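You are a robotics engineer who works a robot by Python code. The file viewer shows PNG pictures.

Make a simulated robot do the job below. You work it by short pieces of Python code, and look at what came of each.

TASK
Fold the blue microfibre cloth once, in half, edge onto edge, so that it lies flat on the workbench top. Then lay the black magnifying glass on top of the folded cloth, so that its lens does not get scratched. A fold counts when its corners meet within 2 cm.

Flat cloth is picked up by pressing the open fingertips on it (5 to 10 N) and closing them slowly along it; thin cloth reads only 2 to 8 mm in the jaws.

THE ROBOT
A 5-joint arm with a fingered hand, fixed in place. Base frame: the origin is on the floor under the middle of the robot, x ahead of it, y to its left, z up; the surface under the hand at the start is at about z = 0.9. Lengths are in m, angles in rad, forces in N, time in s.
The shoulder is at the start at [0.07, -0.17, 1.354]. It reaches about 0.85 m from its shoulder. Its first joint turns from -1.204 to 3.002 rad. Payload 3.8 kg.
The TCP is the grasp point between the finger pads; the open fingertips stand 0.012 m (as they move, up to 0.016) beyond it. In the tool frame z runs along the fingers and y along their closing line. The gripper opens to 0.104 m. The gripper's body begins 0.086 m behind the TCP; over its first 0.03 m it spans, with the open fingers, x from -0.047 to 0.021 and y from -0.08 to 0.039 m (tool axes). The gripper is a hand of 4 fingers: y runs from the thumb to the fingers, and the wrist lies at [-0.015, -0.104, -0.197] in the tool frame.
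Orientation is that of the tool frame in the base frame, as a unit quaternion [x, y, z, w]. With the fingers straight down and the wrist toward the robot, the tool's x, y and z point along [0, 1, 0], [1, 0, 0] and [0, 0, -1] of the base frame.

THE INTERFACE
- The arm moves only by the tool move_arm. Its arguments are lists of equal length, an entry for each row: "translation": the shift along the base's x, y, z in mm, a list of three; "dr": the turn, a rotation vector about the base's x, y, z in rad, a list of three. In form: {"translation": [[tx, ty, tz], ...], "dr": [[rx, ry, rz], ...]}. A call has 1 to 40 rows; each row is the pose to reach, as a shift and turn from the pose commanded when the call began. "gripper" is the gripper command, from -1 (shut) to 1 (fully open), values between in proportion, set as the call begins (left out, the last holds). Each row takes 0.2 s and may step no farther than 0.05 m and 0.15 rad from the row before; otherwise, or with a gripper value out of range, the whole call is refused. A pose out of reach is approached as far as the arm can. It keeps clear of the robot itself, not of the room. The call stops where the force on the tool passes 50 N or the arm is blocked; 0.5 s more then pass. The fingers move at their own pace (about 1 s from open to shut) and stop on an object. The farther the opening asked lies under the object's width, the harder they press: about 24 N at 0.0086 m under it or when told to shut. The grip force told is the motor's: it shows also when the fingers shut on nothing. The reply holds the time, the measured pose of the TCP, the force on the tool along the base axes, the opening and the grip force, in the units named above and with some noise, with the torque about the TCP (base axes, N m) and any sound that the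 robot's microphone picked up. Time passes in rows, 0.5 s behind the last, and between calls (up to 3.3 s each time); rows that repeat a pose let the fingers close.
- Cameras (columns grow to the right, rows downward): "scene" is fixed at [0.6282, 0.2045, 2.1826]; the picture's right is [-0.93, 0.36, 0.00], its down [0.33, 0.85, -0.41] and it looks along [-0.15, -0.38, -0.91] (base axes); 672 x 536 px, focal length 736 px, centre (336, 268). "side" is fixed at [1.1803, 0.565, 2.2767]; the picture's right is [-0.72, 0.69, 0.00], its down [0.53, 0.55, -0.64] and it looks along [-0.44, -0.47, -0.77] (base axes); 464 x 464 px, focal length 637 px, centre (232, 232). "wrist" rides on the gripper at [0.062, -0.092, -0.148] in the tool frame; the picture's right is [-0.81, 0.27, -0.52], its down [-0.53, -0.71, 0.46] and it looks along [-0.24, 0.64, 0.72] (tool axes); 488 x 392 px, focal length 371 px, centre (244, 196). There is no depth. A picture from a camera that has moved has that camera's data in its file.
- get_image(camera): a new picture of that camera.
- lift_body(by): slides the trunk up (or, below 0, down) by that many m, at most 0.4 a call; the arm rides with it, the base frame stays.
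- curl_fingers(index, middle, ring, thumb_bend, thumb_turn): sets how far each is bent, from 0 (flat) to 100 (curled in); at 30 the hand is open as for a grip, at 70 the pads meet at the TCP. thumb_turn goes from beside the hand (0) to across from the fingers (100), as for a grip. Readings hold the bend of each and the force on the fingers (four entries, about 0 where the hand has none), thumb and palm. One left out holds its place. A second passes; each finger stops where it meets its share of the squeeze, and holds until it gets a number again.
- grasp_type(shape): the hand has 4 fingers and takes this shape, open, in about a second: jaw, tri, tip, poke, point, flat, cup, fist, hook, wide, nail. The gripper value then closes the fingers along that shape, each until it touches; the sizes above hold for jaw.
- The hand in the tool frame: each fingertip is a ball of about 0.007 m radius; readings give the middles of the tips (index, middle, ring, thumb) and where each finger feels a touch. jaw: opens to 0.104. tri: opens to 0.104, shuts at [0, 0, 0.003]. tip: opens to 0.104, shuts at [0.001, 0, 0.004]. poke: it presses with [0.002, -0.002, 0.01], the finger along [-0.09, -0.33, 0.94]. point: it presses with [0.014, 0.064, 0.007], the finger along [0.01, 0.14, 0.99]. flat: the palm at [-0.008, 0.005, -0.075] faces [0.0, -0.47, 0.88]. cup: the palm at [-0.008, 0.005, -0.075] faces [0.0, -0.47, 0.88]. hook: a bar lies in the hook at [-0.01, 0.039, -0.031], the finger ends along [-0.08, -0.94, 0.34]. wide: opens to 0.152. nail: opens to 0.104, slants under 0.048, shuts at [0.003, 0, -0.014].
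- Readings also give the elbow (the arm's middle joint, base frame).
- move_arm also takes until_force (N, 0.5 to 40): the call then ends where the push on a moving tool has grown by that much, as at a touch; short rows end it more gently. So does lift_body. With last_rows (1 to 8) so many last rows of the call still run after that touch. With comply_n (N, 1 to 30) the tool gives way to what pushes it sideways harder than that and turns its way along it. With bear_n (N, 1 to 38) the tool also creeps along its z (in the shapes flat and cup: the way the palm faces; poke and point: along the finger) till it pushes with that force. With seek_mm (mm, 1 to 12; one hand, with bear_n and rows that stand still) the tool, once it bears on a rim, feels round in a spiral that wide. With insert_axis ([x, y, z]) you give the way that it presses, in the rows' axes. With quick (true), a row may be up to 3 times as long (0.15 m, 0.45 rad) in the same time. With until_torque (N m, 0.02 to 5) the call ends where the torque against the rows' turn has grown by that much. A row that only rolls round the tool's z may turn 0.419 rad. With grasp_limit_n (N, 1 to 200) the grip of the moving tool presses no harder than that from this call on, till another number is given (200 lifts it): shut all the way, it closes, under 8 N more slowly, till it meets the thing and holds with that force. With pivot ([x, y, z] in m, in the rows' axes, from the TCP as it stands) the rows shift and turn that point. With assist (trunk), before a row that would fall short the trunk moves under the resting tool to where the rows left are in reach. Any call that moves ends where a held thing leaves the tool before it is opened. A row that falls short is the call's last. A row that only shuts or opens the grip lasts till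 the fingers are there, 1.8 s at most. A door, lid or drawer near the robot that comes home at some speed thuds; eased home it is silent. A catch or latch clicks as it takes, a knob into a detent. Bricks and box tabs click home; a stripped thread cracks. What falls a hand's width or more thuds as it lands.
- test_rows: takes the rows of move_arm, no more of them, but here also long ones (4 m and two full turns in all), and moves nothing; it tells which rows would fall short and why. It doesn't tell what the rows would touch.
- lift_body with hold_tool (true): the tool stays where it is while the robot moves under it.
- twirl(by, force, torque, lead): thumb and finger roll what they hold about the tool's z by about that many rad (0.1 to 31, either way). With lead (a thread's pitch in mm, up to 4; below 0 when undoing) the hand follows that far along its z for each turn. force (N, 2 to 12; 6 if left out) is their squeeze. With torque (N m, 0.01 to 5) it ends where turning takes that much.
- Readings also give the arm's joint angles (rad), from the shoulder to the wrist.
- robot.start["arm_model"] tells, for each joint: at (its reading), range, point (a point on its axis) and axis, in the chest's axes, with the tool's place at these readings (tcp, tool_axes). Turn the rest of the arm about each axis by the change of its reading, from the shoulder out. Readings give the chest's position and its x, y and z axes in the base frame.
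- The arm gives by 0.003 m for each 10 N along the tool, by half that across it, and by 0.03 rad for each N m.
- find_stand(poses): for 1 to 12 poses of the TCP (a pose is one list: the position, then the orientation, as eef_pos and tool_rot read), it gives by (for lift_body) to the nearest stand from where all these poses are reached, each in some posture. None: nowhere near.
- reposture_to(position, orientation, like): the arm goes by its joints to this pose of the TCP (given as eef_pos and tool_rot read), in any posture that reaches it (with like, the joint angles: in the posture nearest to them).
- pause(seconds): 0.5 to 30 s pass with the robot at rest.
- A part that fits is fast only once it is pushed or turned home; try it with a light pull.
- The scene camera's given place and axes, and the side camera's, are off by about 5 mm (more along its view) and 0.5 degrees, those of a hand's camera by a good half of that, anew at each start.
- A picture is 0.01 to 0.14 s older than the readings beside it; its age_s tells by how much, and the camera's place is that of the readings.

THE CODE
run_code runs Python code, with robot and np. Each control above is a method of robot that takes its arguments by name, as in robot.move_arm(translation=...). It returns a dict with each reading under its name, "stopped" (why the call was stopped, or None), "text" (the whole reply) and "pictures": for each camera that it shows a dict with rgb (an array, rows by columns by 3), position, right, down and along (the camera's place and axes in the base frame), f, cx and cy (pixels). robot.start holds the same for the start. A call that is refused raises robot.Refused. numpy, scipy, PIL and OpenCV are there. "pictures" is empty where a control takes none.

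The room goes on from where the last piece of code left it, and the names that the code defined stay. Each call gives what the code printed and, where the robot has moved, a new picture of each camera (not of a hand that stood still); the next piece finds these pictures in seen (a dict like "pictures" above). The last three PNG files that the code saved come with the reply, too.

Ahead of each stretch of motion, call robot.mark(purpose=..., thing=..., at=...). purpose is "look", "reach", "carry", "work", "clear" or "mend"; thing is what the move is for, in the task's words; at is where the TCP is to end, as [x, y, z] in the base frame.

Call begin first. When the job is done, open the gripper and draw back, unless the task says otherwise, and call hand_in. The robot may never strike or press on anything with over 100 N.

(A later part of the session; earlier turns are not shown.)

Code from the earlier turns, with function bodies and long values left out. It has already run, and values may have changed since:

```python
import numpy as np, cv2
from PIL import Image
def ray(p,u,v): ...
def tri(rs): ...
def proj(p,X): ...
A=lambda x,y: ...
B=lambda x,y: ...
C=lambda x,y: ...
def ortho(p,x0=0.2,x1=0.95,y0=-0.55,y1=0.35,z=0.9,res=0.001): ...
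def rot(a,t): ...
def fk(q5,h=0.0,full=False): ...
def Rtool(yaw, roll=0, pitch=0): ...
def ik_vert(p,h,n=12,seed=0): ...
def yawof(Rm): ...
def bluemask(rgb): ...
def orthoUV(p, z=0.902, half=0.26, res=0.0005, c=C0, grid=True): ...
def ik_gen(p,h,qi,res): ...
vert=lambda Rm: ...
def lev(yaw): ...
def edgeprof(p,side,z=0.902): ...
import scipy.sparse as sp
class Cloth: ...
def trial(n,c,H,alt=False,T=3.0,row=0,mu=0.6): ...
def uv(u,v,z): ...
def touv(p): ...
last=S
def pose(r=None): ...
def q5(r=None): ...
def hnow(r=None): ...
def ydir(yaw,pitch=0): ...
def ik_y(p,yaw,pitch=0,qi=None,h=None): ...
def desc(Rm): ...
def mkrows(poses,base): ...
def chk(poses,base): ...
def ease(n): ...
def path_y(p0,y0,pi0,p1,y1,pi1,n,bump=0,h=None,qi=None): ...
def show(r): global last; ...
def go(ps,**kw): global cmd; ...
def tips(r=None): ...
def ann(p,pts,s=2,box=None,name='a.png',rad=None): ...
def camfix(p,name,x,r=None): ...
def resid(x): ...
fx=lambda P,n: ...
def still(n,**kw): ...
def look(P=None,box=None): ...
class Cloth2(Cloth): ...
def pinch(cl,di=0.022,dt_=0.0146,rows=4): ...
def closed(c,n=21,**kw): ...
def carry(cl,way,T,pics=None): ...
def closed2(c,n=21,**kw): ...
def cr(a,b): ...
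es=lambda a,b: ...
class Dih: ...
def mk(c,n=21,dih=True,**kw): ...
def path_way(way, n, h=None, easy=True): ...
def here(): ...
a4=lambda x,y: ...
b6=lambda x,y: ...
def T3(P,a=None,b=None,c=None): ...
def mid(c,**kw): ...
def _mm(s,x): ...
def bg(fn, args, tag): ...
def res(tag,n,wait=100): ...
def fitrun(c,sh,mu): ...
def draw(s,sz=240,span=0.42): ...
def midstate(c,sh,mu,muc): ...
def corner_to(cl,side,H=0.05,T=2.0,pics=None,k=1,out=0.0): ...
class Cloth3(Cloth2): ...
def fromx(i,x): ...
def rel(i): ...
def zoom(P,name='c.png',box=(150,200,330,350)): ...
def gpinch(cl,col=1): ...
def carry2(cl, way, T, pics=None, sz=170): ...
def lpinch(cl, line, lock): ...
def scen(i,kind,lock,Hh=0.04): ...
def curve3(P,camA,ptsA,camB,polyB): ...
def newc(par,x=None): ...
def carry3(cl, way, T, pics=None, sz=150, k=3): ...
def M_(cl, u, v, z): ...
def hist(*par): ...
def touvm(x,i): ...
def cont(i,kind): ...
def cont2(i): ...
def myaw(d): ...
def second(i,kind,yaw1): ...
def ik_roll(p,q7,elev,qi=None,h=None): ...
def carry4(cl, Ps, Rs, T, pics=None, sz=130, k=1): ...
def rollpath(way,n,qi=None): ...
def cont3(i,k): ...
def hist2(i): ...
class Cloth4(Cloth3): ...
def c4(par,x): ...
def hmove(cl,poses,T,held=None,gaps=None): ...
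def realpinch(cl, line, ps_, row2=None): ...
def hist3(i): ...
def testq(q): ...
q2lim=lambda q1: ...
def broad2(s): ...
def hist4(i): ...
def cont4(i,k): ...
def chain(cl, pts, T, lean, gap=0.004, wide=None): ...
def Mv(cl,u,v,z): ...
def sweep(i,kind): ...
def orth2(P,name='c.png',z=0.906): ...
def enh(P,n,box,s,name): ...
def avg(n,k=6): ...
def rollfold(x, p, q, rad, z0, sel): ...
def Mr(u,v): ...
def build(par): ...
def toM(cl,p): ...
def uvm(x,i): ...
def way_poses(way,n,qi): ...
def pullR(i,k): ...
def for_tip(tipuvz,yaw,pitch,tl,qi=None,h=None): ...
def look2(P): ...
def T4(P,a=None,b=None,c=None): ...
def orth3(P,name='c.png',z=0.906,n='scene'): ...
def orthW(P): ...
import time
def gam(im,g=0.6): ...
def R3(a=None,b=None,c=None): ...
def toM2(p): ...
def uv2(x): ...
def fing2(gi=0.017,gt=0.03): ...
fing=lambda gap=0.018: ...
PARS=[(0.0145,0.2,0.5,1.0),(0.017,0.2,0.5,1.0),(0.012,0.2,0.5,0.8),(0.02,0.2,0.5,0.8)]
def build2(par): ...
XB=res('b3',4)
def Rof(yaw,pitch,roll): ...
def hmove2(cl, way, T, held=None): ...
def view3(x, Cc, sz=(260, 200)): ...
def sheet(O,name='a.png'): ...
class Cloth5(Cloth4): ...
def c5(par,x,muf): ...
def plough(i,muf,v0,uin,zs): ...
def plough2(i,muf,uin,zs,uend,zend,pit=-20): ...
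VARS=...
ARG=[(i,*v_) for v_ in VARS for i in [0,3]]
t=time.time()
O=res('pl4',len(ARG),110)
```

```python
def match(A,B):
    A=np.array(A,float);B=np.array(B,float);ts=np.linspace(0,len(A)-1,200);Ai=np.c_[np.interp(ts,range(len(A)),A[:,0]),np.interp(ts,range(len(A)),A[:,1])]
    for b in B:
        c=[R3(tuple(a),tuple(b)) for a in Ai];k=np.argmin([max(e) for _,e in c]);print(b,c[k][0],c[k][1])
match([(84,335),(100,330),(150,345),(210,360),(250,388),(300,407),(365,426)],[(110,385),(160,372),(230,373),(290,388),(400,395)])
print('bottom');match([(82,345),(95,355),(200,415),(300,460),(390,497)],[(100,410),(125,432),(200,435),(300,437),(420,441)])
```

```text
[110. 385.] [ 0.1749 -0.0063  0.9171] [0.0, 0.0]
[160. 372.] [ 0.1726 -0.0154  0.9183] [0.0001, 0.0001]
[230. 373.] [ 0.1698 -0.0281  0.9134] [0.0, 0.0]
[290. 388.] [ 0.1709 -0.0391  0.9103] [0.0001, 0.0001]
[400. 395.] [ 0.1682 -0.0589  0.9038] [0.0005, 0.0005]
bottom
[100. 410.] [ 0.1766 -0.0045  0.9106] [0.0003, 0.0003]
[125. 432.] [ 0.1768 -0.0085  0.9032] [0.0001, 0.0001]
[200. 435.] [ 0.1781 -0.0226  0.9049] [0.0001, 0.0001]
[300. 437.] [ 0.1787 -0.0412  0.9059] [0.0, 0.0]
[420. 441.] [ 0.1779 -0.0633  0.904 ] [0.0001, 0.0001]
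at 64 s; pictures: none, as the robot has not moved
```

```python
TI=[0.001,0.009,0.003]
for uvz in [(0.190,-0.016,0.9225),(0.186,-0.016,0.9115),(0.16,-0.018,0.912),(0.148,-0.04,0.914),(0.15,-0.07,0.914)]:
    for yaw,pit in [(28,-12),(28,-15),(28,-18),(28,-21),(20,-18),(20,-24)]:
        p,Rm=for_tip(uvz,yaw,pit,TI);q,Rm,e=ik_y(p,yaw,pit)
        print(uvz,desc(Rm),np.round(q,2),'err %.4f'%e,'marg %.2f'%(q[1]-q2lim(q[0])))
```

```text
(0.19, -0.016, 0.9225) yaw 28.1 pitch -11.3 roll -6.1 [ 1.14 -0.17  0.17 -0.87 -0.4 ] err 0.0066 marg 0.16
(0.19, -0.016, 0.9225) yaw 28.1 pitch -13.4 roll -5.3 [ 1.15 -0.17  0.17 -0.91 -0.39] err 0.0153 marg 0.16
(0.19, -0.016, 0.9225) yaw 28.2 pitch -15.4 roll -4.6 [ 1.16 -0.17  0.17 -0.96 -0.39] err 0.0241 marg 0.16
(0.19, -0.016, 0.9225) yaw 28.2 pitch -17.4 roll -3.8 [ 1.17 -0.17  0.17 -1.   -0.38] err 0.0331 marg 0.16
(0.19, -0.016, 0.9225) yaw 19.9 pitch -15.5 roll -0.9 [ 1.16 -0.16  0.18 -0.97 -0.22] err 0.0243 marg 0.16
(0.19, -0.016, 0.9225) yaw 19.8 pitch -19.5 roll 0.1 [ 1.17 -0.16  0.18 -1.05 -0.21] err 0.0418 marg 0.16
(0.186, -0.016, 0.9115) yaw 28.1 pitch -11.3 roll -6.2 [ 1.13 -0.17  0.17 -0.85 -0.4 ] err 0.0071 marg 0.16
(0.186, -0.016, 0.9115) yaw 28.1 pitch -13.4 roll -5.4 [ 1.14 -0.16  0.17 -0.9  -0.4 ] err 0.0157 marg 0.16
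(0.186, -0.016, 0.9115) yaw 28.2 pitch -15.4 roll -4.7 [ 1.14 -0.16  0.17 -0.94 -0.39] err 0.0245 marg 0.16
(0.186, -0.016, 0.9115) yaw 28.2 pitch -17.4 roll -3.9 [ 1.15 -0.16  0.17 -0.98 -0.39] err 0.0334 marg 0.16
(0.186, -0.016, 0.9115) yaw 19.9 pitch -15.4 roll -1.0 [ 1.14 -0.16  0.18 -0.95 -0.22] err 0.0247 marg 0.17
(0.186, -0.016, 0.9115) yaw 19.8 pitch -19.5 roll 0.0 [ 1.15 -0.16  0.18 -1.04 -0.21] err 0.0421 marg 0.17
(0.16, -0.018, 0.912) yaw 28.0 pitch -12.0 roll -5.7 [ 0.93 -0.15  0.59 -1.09 -0.43] err 0.0000 marg 0.18
(0.16, -0.018, 0.912) yaw 28.0 pitch -15.0 roll -4.9 [ 1.04 -0.15  0.37 -1.03 -0.41] err 0.0000 marg 0.18
(0.16, -0.018, 0.912) yaw 28.0 pitch -17.3 roll -4.6 [ 1.14 -0.15  0.17 -0.97 -0.4 ] err 0.0064 marg 0.18
(0.16, -0.018, 0.912) yaw 28.1 pitch -19.3 roll -3.7 [ 1.15 -0.15  0.17 -1.01 -0.4 ] err 0.0154 marg 0.18
(0.16, -0.018, 0.912) yaw 20.0 pitch -17.3 roll -1.3 [ 1.14 -0.14  0.18 -0.98 -0.24] err 0.0067 marg 0.18
(0.16, -0.018, 0.912) yaw 19.9 pitch -21.4 roll -0.3 [ 1.15 -0.14  0.18 -1.06 -0.23] err 0.0244 marg 0.19
(0.148, -0.04, 0.914) yaw 28.0 pitch -12.0 roll -4.0 [ 0.8  -0.16  0.84 -1.22 -0.43] err 0.0000 marg 0.14
(0.148, -0.04, 0.914) yaw 28.0 pitch -15.0 roll -3.0 [ 0.87 -0.16  0.73 -1.23 -0.41] err 0.0000 marg 0.16
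(0.148, -0.04, 0.914) yaw 28.0 pitch -18.0 roll -2.1 [ 0.94 -0.16  0.58 -1.21 -0.39] err 0.0000 marg 0.17
(0.148, -0.04, 0.914) yaw 28.0 pitch -21.0 roll -1.6 [ 1.07 -0.16  0.33 -1.13 -0.37] err 0.0000 marg 0.17
(0.148, -0.04, 0.914) yaw 20.0 pitch -18.0 roll 0.9 [ 0.94 -0.15  0.6  -1.22 -0.23] err 0.0000 marg 0.17
(0.148, -0.04, 0.914) yaw 20.0 pitch -23.3 roll 0.9 [ 1.14 -0.15  0.18 -1.1  -0.21] err 0.0067 marg 0.17
(0.15, -0.07, 0.914) yaw 28.0 pitch -12.0 roll -1.2 [ 0.74 -0.2   0.95 -1.28 -0.4 ] err 0.0000 marg 0.09
(0.15, -0.07, 0.914) yaw 28.0 pitch -15.0 roll -0.2 [ 0.79 -0.19  0.86 -1.3  -0.38] err 0.0000 marg 0.11
(0.15, -0.07, 0.914) yaw 28.0 pitch -18.0 roll 0.6 [ 0.86 -0.19  0.74 -1.3  -0.36] err 0.0000 marg 0.12
(0.15, -0.07, 0.914) yaw 28.0 pitch -21.0 roll 1.3 [ 0.93 -0.19  0.6  -1.29 -0.34] err 0.0000 marg 0.14
(0.15, -0.07, 0.914) yaw 20.0 pitch -18.0 roll 3.5 [ 0.84 -0.18  0.77 -1.31 -0.2 ] err 0.0000 marg 0.13
(0.15, -0.07, 0.914) yaw 20.0 pitch -24.0 roll 3.7 [ 1.01 -0.18  0.45 -1.25 -0.17] err 0.0000 marg 0.14
at 64 s; pictures: none, as the robot has not moved
```

```python
cmd=pose()
h_=here();print(h_)
way=[h_,(h_[0]+0.001,h_[1]+0.003,0.937,16,-24.5),(0.160,-0.09,0.944,21,-17),(0.184,-0.018,0.938,26,-9)]
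ps=path_way(way,9);print(chk(ps,cmd))
q=q5()
for p,Rm in ps:
    q,_,e=ik_y(p,yawof(Rm),np.degrees(np.arcsin(Rm[2,1])),q);print(touv(p),desc(Rm),np.round(q,2),'%.2f'%(q[1]-q2lim(q[0])),touv(p+Rm@np.array(last['fingertips'][0])))
print(robot.test_rows(**mkrows(ps,cmd))['text'])
```

```text
[np.float64(0.13951216792810583), np.float64(-0.1414920669154281), np.float64(0.9242), np.float64(15.448080427270344), np.float64(-25.333268877279334)]
(np.float64(0.02253912934901731), 0.08517463162148058)
[ 0.1402 -0.1394  0.9355] yaw 15.9 pitch -24.7 roll 11.3 [ 0.76 -0.25  0.96 -1.53 -0.02] 0.04 [ 0.1526 -0.1332  0.9249]
[ 0.143  -0.1321  0.9398] yaw 16.8 pitch -23.2 roll 10.5 [ 0.77 -0.25  0.96 -1.52 -0.05] 0.04 [ 0.1557 -0.126   0.9296]
[ 0.1499 -0.1155  0.9426] yaw 18.6 pitch -20.6 roll 8.4 [ 0.8  -0.24  0.92 -1.46 -0.1 ] 0.06 [ 0.1631 -0.1095  0.933 ]
[ 0.1583 -0.0946  0.9439] yaw 20.6 pitch -17.6 roll 5.7 [ 0.84 -0.22  0.85 -1.38 -0.17] 0.09 [ 0.1721 -0.0887  0.9351]
[ 0.165  -0.076   0.9439] yaw 22.1 pitch -15.2 roll 3.2 [ 0.88 -0.21  0.78 -1.3  -0.22] 0.11 [ 0.1793 -0.0702  0.9357]
[ 0.1713 -0.0581  0.9432] yaw 23.5 pitch -13.1 roll 0.7 [ 0.91 -0.2   0.7  -1.22 -0.27] 0.13 [ 0.1858 -0.0523  0.9355]
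[ 0.1767 -0.0417  0.9418] yaw 24.6 pitch -11.3 roll -1.6 [ 0.96 -0.19  0.61 -1.13 -0.31] 0.14 [ 0.1915 -0.0359  0.9346]
[ 0.181  -0.0279  0.9399] yaw 25.5 pitch -9.9 roll -3.6 [ 1.   -0.18  0.5  -1.05 -0.34] 0.15 [ 0.1961 -0.0222  0.9331]
[ 0.184 -0.018  0.938] yaw 26.0 pitch -9.0 roll -5.1 [ 1.05 -0.17  0.39 -0.96 -0.36] 0.16 [ 0.1992 -0.0123  0.9315]
every row is in reach
fingertips at the last pose, as now bent (base frame): [[0.729, -0.03, 0.931], [0.72, -0.039, 0.985], [0.726, -0.054, 0.994], [0.699, -0.044, 0.937]]
at 64 s; pictures: scene, wrist, side
```

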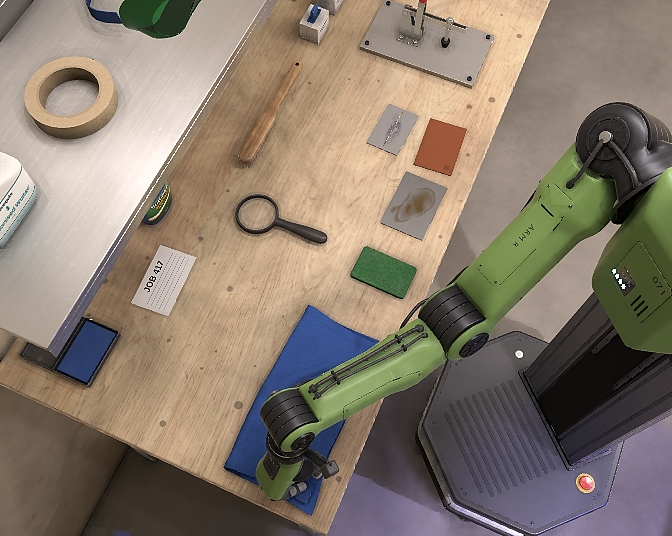

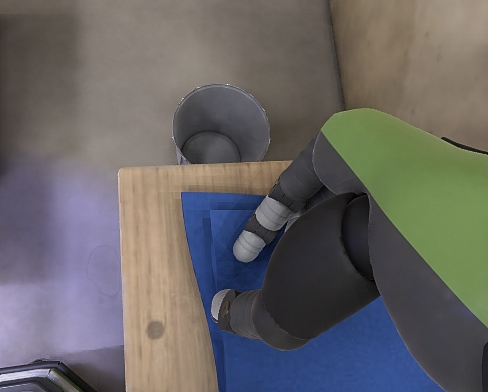

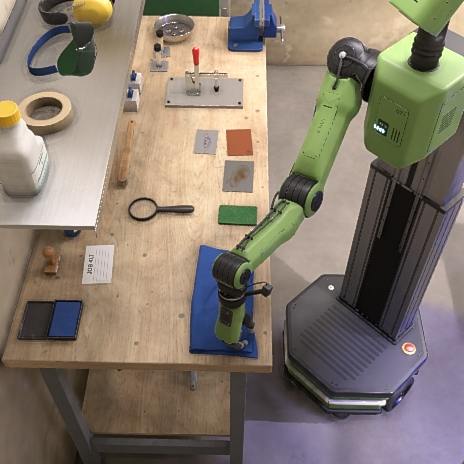

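```python
robot.mark(purpose='mend',thing='blue microfibre cloth',at=ps[-1][0].tolist())
go(ps)
show(robot.curl_fingers(index=76,thumb_bend=10))
print(last['fingertips'],touv(cmd[0]))
P={n:avg(n,6) for n in ['scene','side','wrist']};look2(P)
```

```text
t 66.2 stop None uvz [ 0.1848 -0.0215  0.9372] yaw 25.9 pitch -8.8 roll -5.0 F [-0.7, -0.4, 0.6] T [0.03, 0.03, -0.02] w 0.0203 ff 0.1 [0.0, 0.0, 0.0, 0.0, 0.0, 0.0] bend [61.0, 93.0, 95.0, 62.0, 100.0]
  tips uvz [[0.1995, -0.0157, 0.931], [0.1859, -0.0159, 0.985], [0.1798, -0.0021, 0.9955], [0.1671, -0.0273, 0.937]]
t 67.4 stop None uvz [ 0.1848 -0.0214  0.9369] yaw 25.9 pitch -8.8 roll -5.0 F [0.5, 0.5, 0.8] T [0.02, 0.0, 0.03] w 0.0405 ff 0.1 [0.1, 0.0, 0.0, 0.1, 0.1, 0.0] bend [73.0, 93.0, 95.0, 38.0, 100.0]
  tips uvz [[0.1879, -0.0255, 0.936], [0.1858, -0.0158, 0.9847], [0.1797, -0.0021, 0.9952], [0.1332, -0.0327, 0.9443]]
[[0.0049, 0.0017, 0.0002], [-0.0091, -0.0045, -0.0471], [-0.0249, -0.0074, -0.0559], [-0.0062, -0.0529, 0.0012]] [ 0.184 -0.018  0.938]
at 67 s; pictures: scene, wrist, side, a.png, b.png, c.png
```

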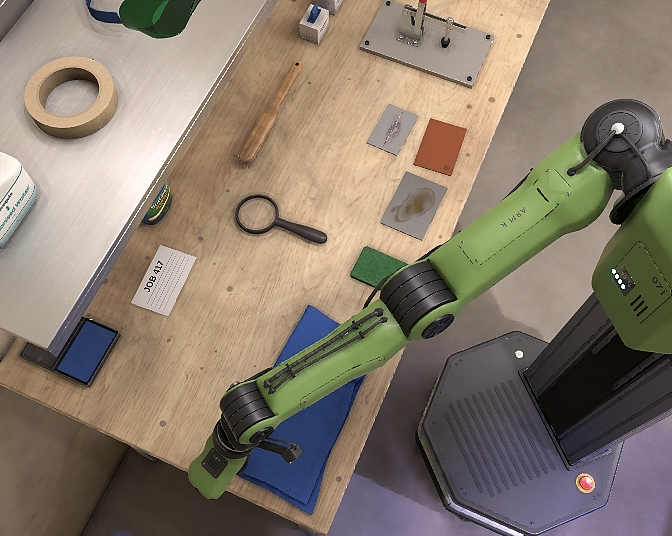

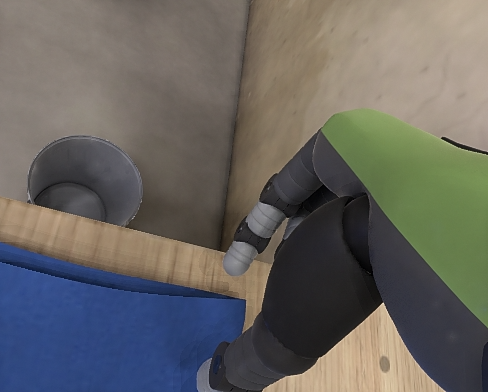

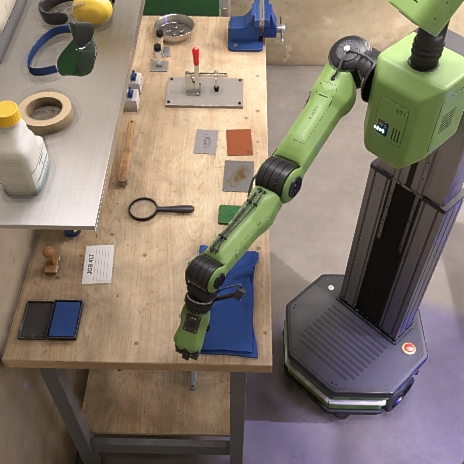

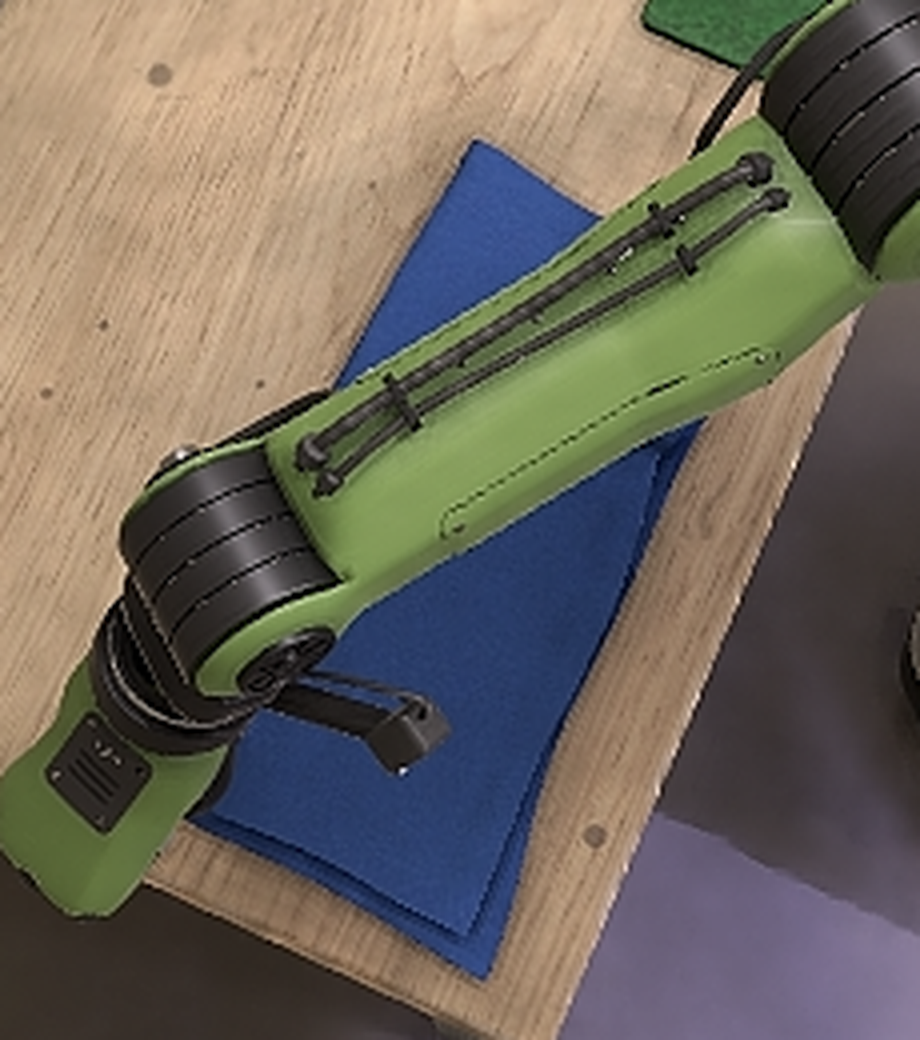

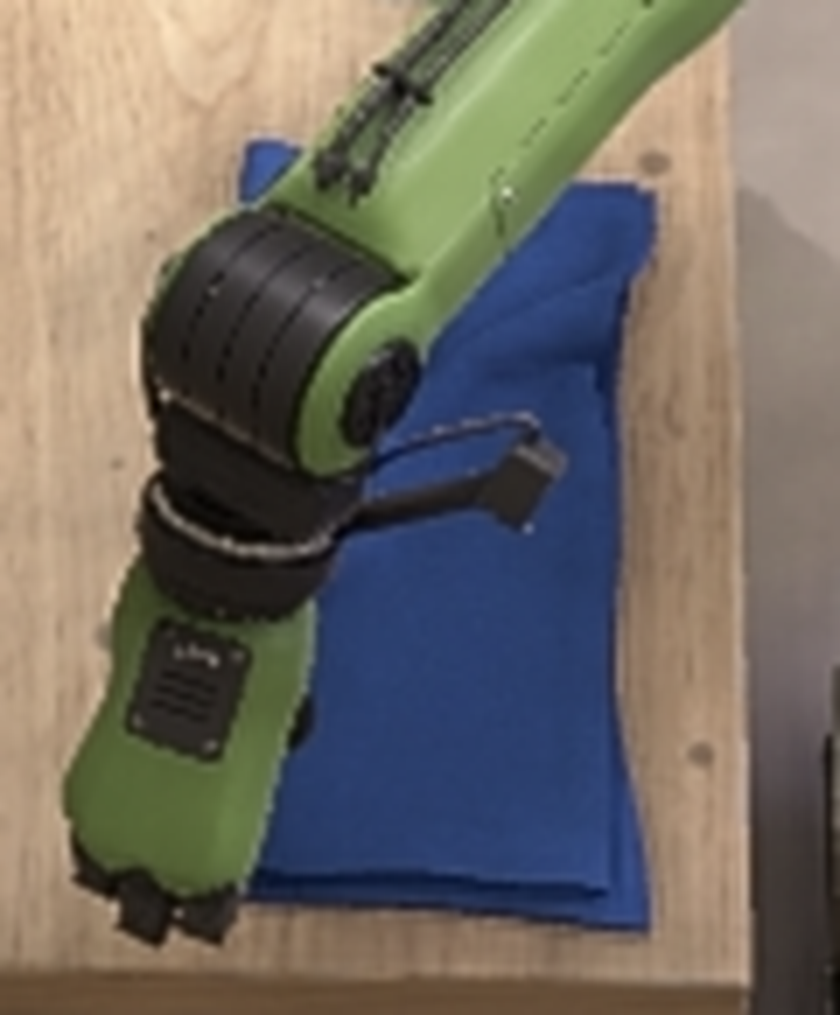

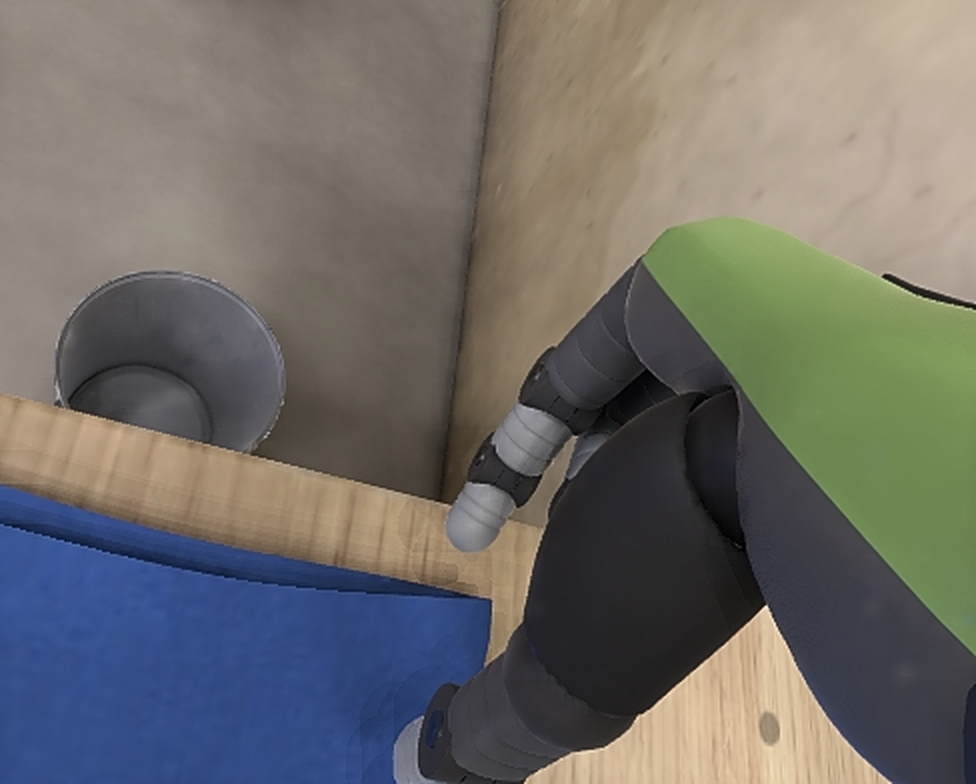

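```python
r=robot.get_image(camera='side');print(r['text'][:900])
P={n:avg(n,14) for n in ['scene','side','wrist']}
def enh2(im,lo_=10,hi_=170): 
    b=im.astype(float);return (255*np.clip((b-lo_)/(hi_-lo_),0,1)**0.8).astype(np.uint8)
Image.fromarray(enh2(ann(fx(P,'side'),[],16,(220,240,270,300),None))).save('a.png')
Image.fromarray(enh2(ann(fx(P,'scene'),[],10,(300,350,385,450),None))).save('b.png')
orth3(P,'c.png',0.906,'side')
```

```text
taken
at 67 s; pictures: a.png, b.png, c.png
```

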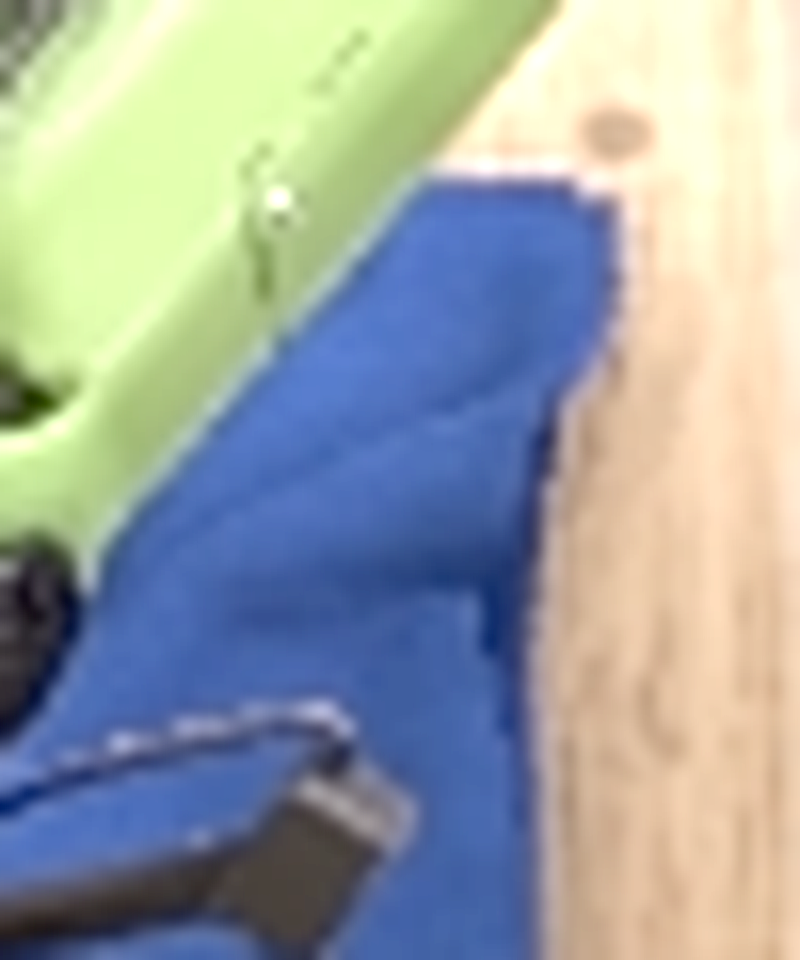

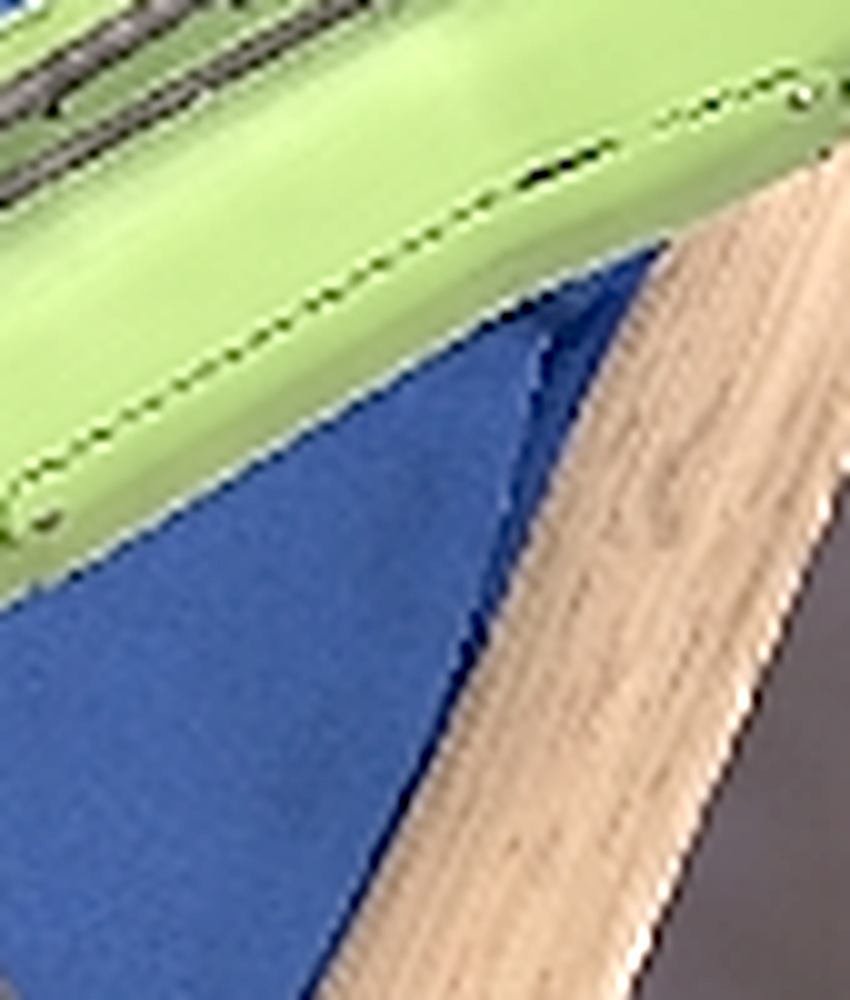

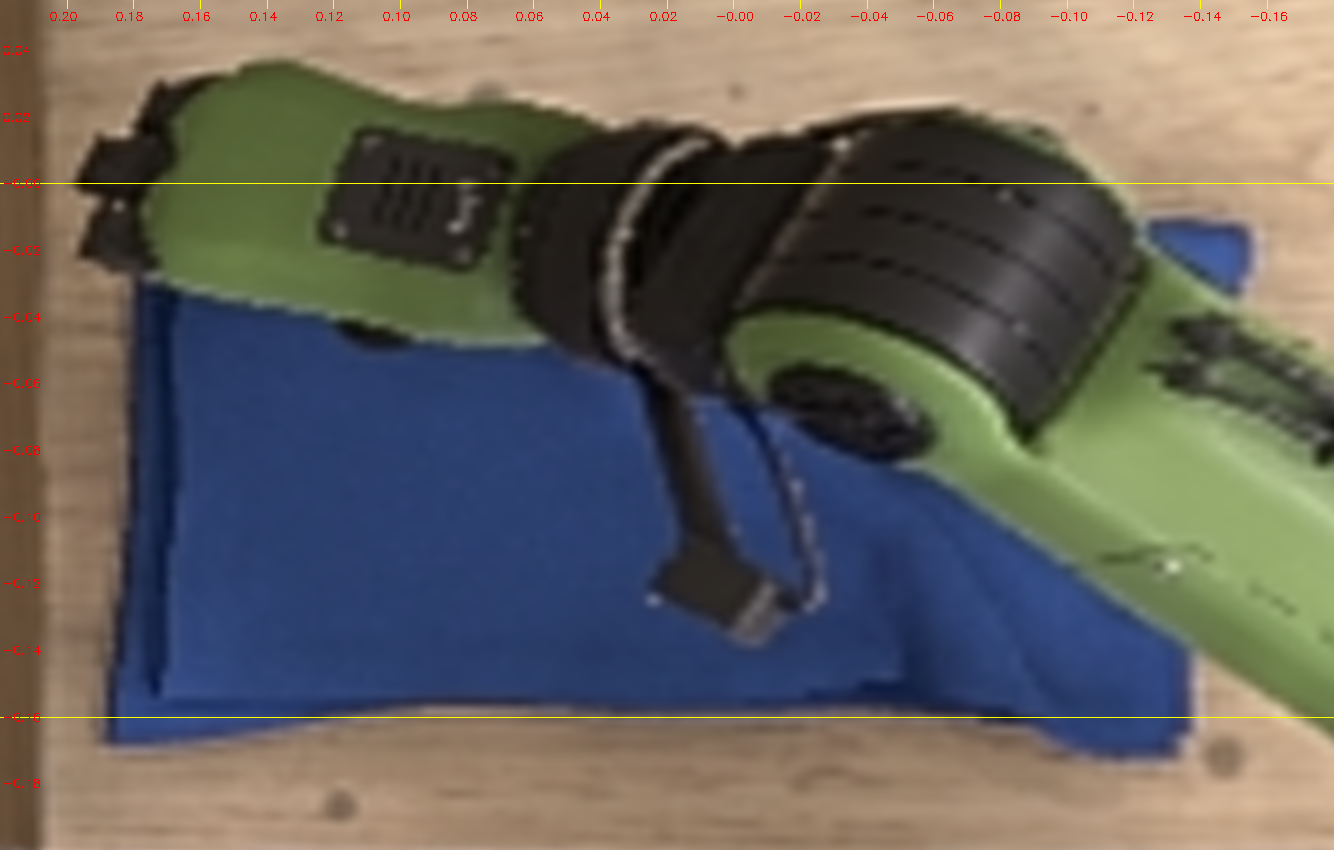

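```python
X,e=tri([ray(fx(P,'scene'),300+545/10,350+335/10),ray(fx(P,'side'),220+478/16,240+595/16)]);print('crest',touv(X),e)
pw=fx(P,'wrist')
ann(pw,[tips()[0],uv(0.1749,-0.0063,0.9171),uv(0.1726,-0.0154,0.9183),uv(0.1698,-0.0281,0.9134),uv(0.1709,-0.0391,0.9103),uv(0.1766,-0.0045,0.9106)],5,(130,180,330,392),'c.png')
print(robot.test_rows(translation=[[0,0,0]],dr=[[0,0,0]])['text'])
```

```text
crest [-0.0439 -0.1483  0.9144] [0.0002, 0.0002]
every row is in reach
fingertips at the last pose, as now bent (base frame): [[0.715, -0.031, 0.936], [0.72, -0.039, 0.985], [0.726, -0.054, 0.994], [0.671, -0.065, 0.944]]
at 67 s; pictures: scene, wrist, side, c.png
```

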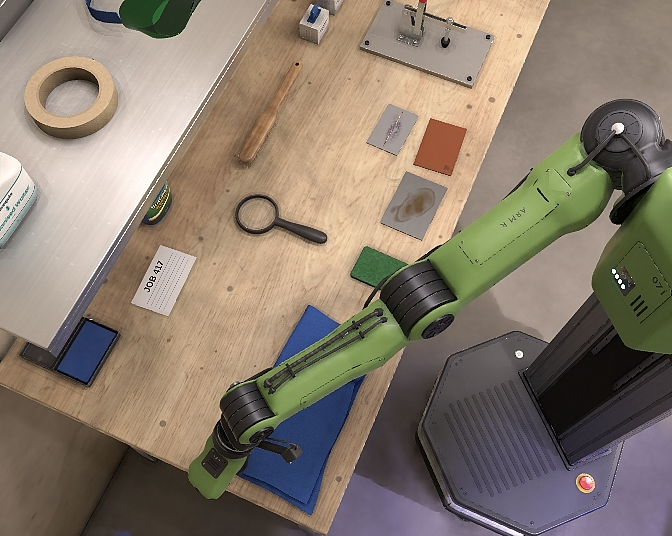

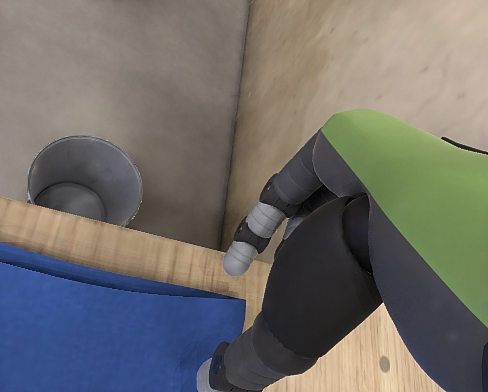

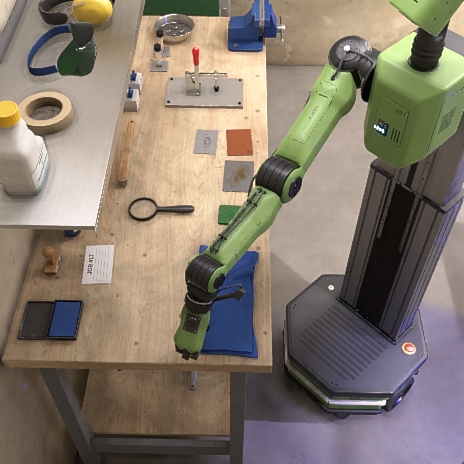

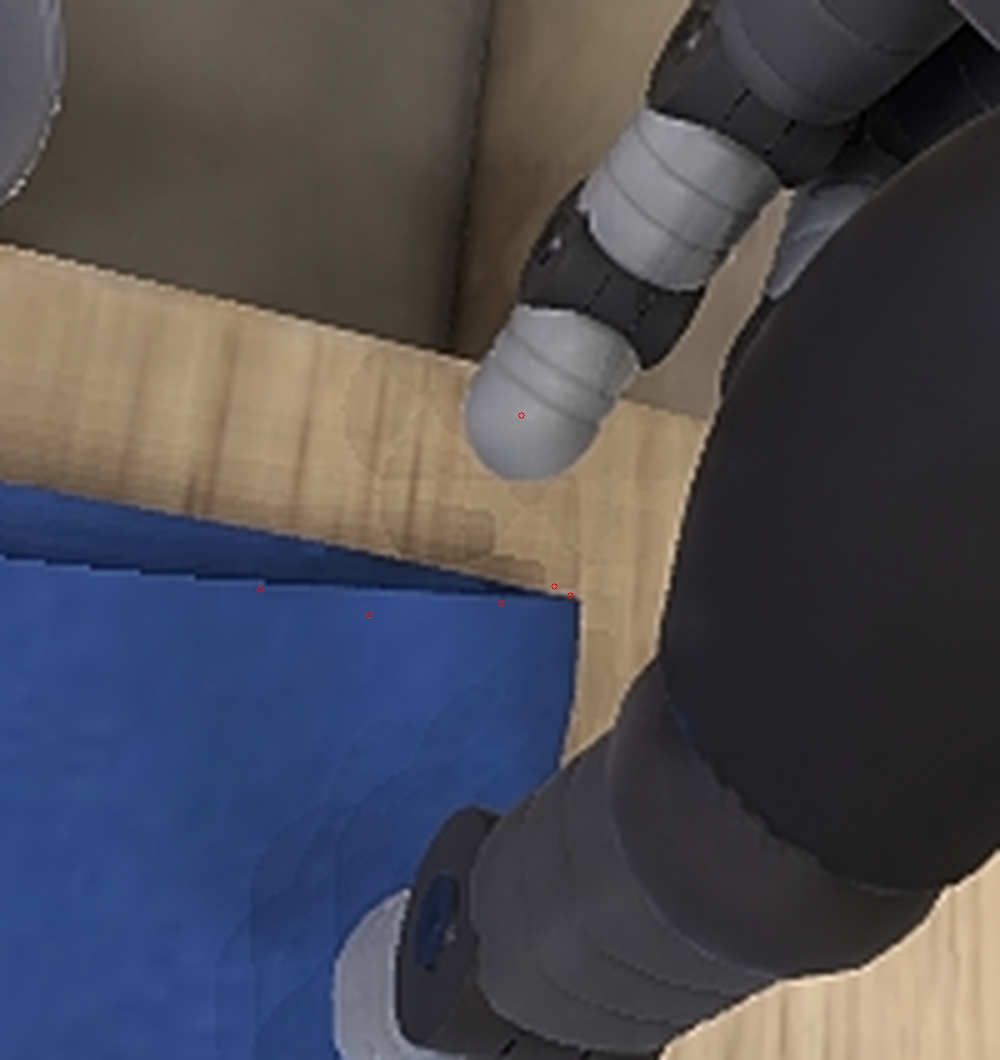

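```python
def tipway(way,n,tl=None,easy=True):
    # way rows: index tip u,v,z,yaw,pitch ; corrected by the present offset between command and reading
    tl=np.array(last['fingertips'][0]) if tl is None else np.array(tl);off=cmd[0]-pose()[0]
    W=[here()]
    for w in way:
        p,Rm=for_tip(w[:3],w[3],w[4],tl);W.append([*touv(p+off),w[3],w[4]])
    ps=path_way(W,n,easy=easy);q=q5()
    for p,Rm in ps:
        q,_,e=ik_y(p,yawof(Rm),np.degrees(np.arcsin(Rm[2,1])),q);print('  ',touv(p-off+Rm@tl),desc(Rm),np.round(q,2),'%.2f'%(q[1]-q2lim(q[0])),'thumb',touv(p-off+Rm@np.array(last['fingertips'][3])))
    print(chk(ps,cmd),robot.test_rows(**mkrows(ps,cmd))['text'].split('\n')[0])
    return ps
ps=tipway([(0.187,-0.0165,0.9135,19,-10.5)],4)
```

```text
Traceback (most recent call last):
  File "code111", line 13, in <module>
    ps=tipway([(0.187,-0.0165,0.9135,19,-10.5)],4)
  File "code111", line 8, in tipway
    ps=path_way(W,n,easy=easy);q=q5()
  File "code22", line 8, in path_way
    w=f(t);p=uv(*w[:3]);q,Rm,e=ik_y(p,w[3],w[4],q,h);assert e<1e-3,(t,e);out.append((p,Rm))
                                                            ^^^^^^
AssertionError: (np.float64(0.5), np.float64(0.004123403621826431))
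at 67 s; pictures: none, as the robot has not moved
```

```python
ps=tipway([(0.186,-0.0165,0.9135,19,-8.5)],4)
```

```text
Traceback (most recent call last):
  File "code112", line 2, in <module>
    ps=tipway([(0.186,-0.0165,0.9135,19,-8.5)],4)
  File "code111", line 8, in tipway
    ps=path_way(W,n,easy=easy);q=q5()
  File "code22", line 8, in path_way
    w=f(t);p=uv(*w[:3]);q,Rm,e=ik_y(p,w[3],w[4],q,h);assert e<1e-3,(t,e);out.append((p,Rm))
                                                            ^^^^^^
AssertionError: (np.float64(0.5), np.float64(0.0010764790713202817))
at 67 s; pictures: none, as the robot has not moved
```

```python
ps=tipway([(0.1855,-0.020,0.923,22,-8),(0.183,-0.0165,0.913,19,-8.5)],4)
```

```text
Traceback (most recent call last):
  File "code113", line 2, in <module>
    ps=tipway([(0.1855,-0.020,0.923,22,-8),(0.183,-0.0165,0.913,19,-8.5)],4)
  File "code111", line 8, in tipway
    ps=path_way(W,n,easy=easy);q=q5()
  File "code22", line 8, in path_way
    w=f(t);p=uv(*w[:3]);q,Rm,e=ik_y(p,w[3],w[4],q,h);assert e<1e-3,(t,e);out.append((p,Rm))
                                                            ^^^^^^
AssertionError: (np.float64(0.796875), np.float64(0.0010611231615738801))
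at 67 s; pictures: none, as the robot has not moved
```

```python
print(q5(),hnow(),touv(fk(q5(),hnow())[0]),touv(pose()[0]))
tl=np.array(last['fingertips'][0]);off=cmd[0]-pose()[0]
for h in [0,-0.023,-0.06,-0.1,-0.15]:
    o=[]
    for pit in [-5,-7,-9,-11,-13,-15]:
        p,Rm=for_tip((0.183,-0.0165,0.913),19,pit,tl,h=h);q,Rm,e=ik_y(p+off,19,pit,h=h);o.append('%d:%.2f/%.4f'%(pit,q[2],e))
    print(h,o)
```

```text
[ 1.042 -0.173  0.401 -0.958 -0.36 ] -0.00039999999999995595 [ 0.185  -0.021   0.9352] [ 0.1848 -0.0214  0.9369]
0 ['-5:0.47/0.0000', '-7:0.27/0.0000', '-9:0.18/0.0047', '-11:0.18/0.0101', '-13:0.18/0.0155', '-15:0.18/0.0210']
-0.023 ['-5:0.62/0.0000', '-7:0.52/0.0000', '-9:0.36/0.0000', '-11:0.18/0.0033', '-13:0.18/0.0089', '-15:0.18/0.0145']
-0.06 ['-5:0.77/0.0000', '-7:0.69/0.0000', '-9:0.60/0.0000', '-11:0.48/0.0000', '-13:0.23/0.0000', '-15:0.18/0.0056']
-0.1 ['-5:0.87/0.0000', '-7:0.81/0.0000', '-9:0.73/0.0000', '-11:0.64/0.0000', '-13:0.53/0.0000', '-15:0.36/0.0000']
-0.15 ['-5:0.96/0.0000', '-7:0.90/0.0000', '-9:0.83/0.0000', '-11:0.75/0.0000', '-13:0.66/0.0000', '-15:0.55/0.0000']
at 67 s; pictures: none, as the robot has not moved
```

```python
robot.mark(purpose='mend',thing='blue microfibre cloth',at=(pose()[0]-[0,0,0.021]).tolist())
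h_before=hnow()
show(robot.lift_body(by=-0.021));cmd=(cmd[0]+[0,0,hnow()-h_before],cmd[1])
print(hnow(),touv(cmd[0]),last['fingertips'])
P={n:avg(n,6) for n in ['wrist']};zoom(P,'c.png',(130,200,330,392))
```

```text
t 68.3 stop None uvz [ 0.1847 -0.0206  0.915 ] yaw 25.9 pitch -8.8 roll -5.0 F [0.3, 0.0, 0.3] T [0.0, 0.0, 0.01] w 0.0527 ff 0.0 [0.0, 0.1, 0.1, 0.0, 0.0, 0.0] bend [75.0, 93.0, 95.0, 16.0, 100.0]
  tips uvz [[0.1832, -0.0263, 0.9201], [0.1858, -0.015, 0.9628], [0.1796, -0.0013, 0.9733], [0.1154, -0.0361, 0.9308]]
-0.02089999999999992 [ 0.184  -0.018   0.9175] [[0.0044, -0.004, -0.0049], [-0.0091, -0.0045, -0.0471], [-0.0249, -0.0074, -0.0559], [-0.0085, -0.0721, -0.0041]]
at 68 s; pictures: scene, wrist, side, c.png
```

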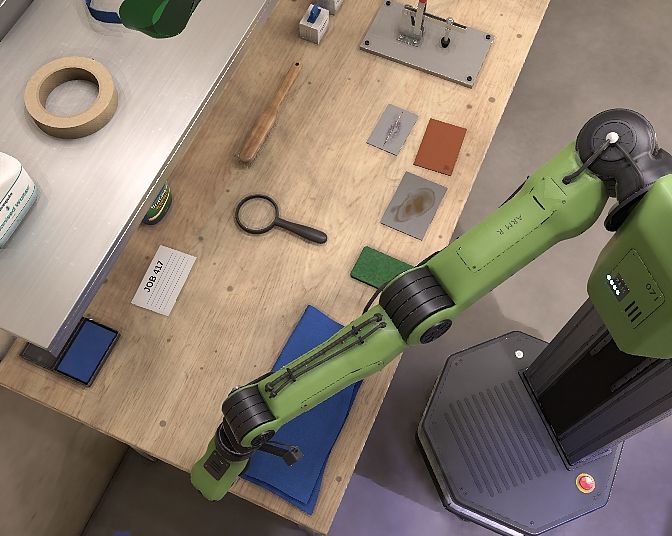

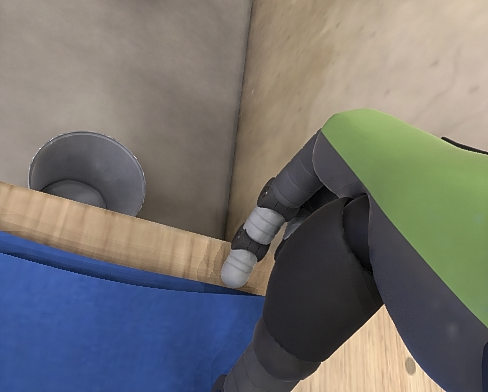

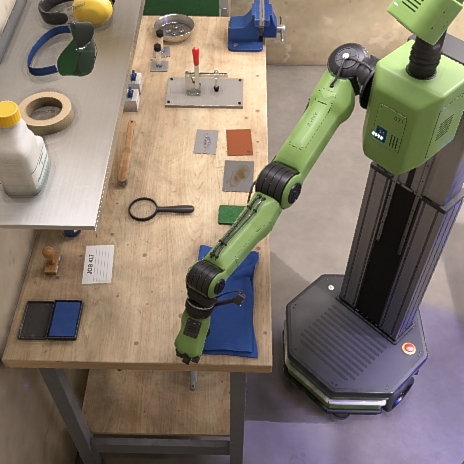

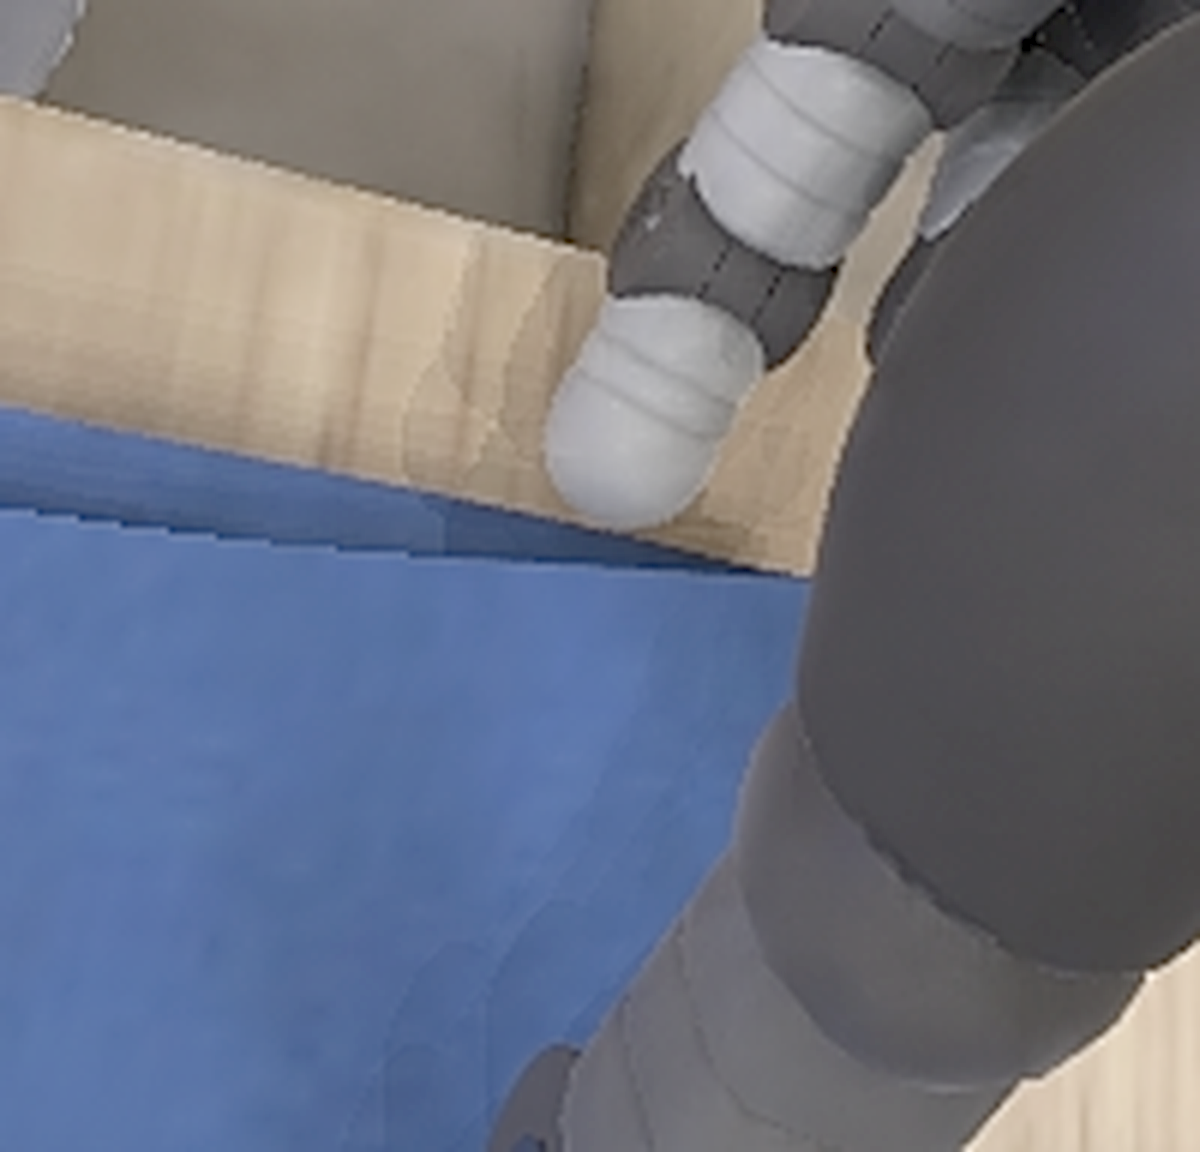

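```python
ps=tipway([(0.1832,-0.022,0.9145,25,-7),(0.1805,-0.0175,0.9118,24,-7)],3)
robot.mark(purpose='mend',thing='blue microfibre cloth',at=ps[-1][0].tolist())
go(ps);print(last['fingertips'])
P={n:avg(n,6) for n in ['wrist']};zoom(P,'c.png',(130,200,330,392))
```

```text
[ 0.1832 -0.0241  0.9166] yaw 25.5 pitch -7.5 roll -5.3 [ 1.01 -0.17  0.45 -0.96 -0.36] 0.16 thumb [ 0.1153 -0.0344  0.9259]
   [ 0.1828 -0.0205  0.9133] yaw 24.7 pitch -7.0 roll -5.3 [ 1.02 -0.16  0.43 -0.93 -0.35] 0.16 thumb [ 0.1149 -0.0319  0.922 ]
   [ 0.1805 -0.0175  0.9118] yaw 24.0 pitch -7.0 roll -5.3 [ 1.02 -0.16  0.42 -0.92 -0.34] 0.17 thumb [ 0.1128 -0.0297  0.9205]
(np.float64(0.004873678692199083), 0.027683786241003674) every row is in reach
t 69.4 stop None uvz [ 0.1823 -0.011   0.905 ] yaw 24.0 pitch -7.0 roll -5.0 F [-0.8, -0.2, -0.3] T [-0.01, -0.01, 0.02] w 0.0538 ff 0.1 [0.0, 0.0, 0.1, 0.1, 0.0, 0.1] bend [76.0, 93.0, 95.0, 3.0, 100.0]
  tips uvz [[0.1798, -0.0183, 0.9114], [0.1818, -0.0059, 0.9529], [0.1749, 0.0075, 0.9633], [0.113, -0.0303, 0.9205]]
[[0.0054, -0.0057, -0.0062], [-0.0091, -0.0045, -0.0471], [-0.0249, -0.0074, -0.0559], [-0.0074, -0.0729, -0.006]]
at 69 s; pictures: scene, wrist, side, c.png
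```

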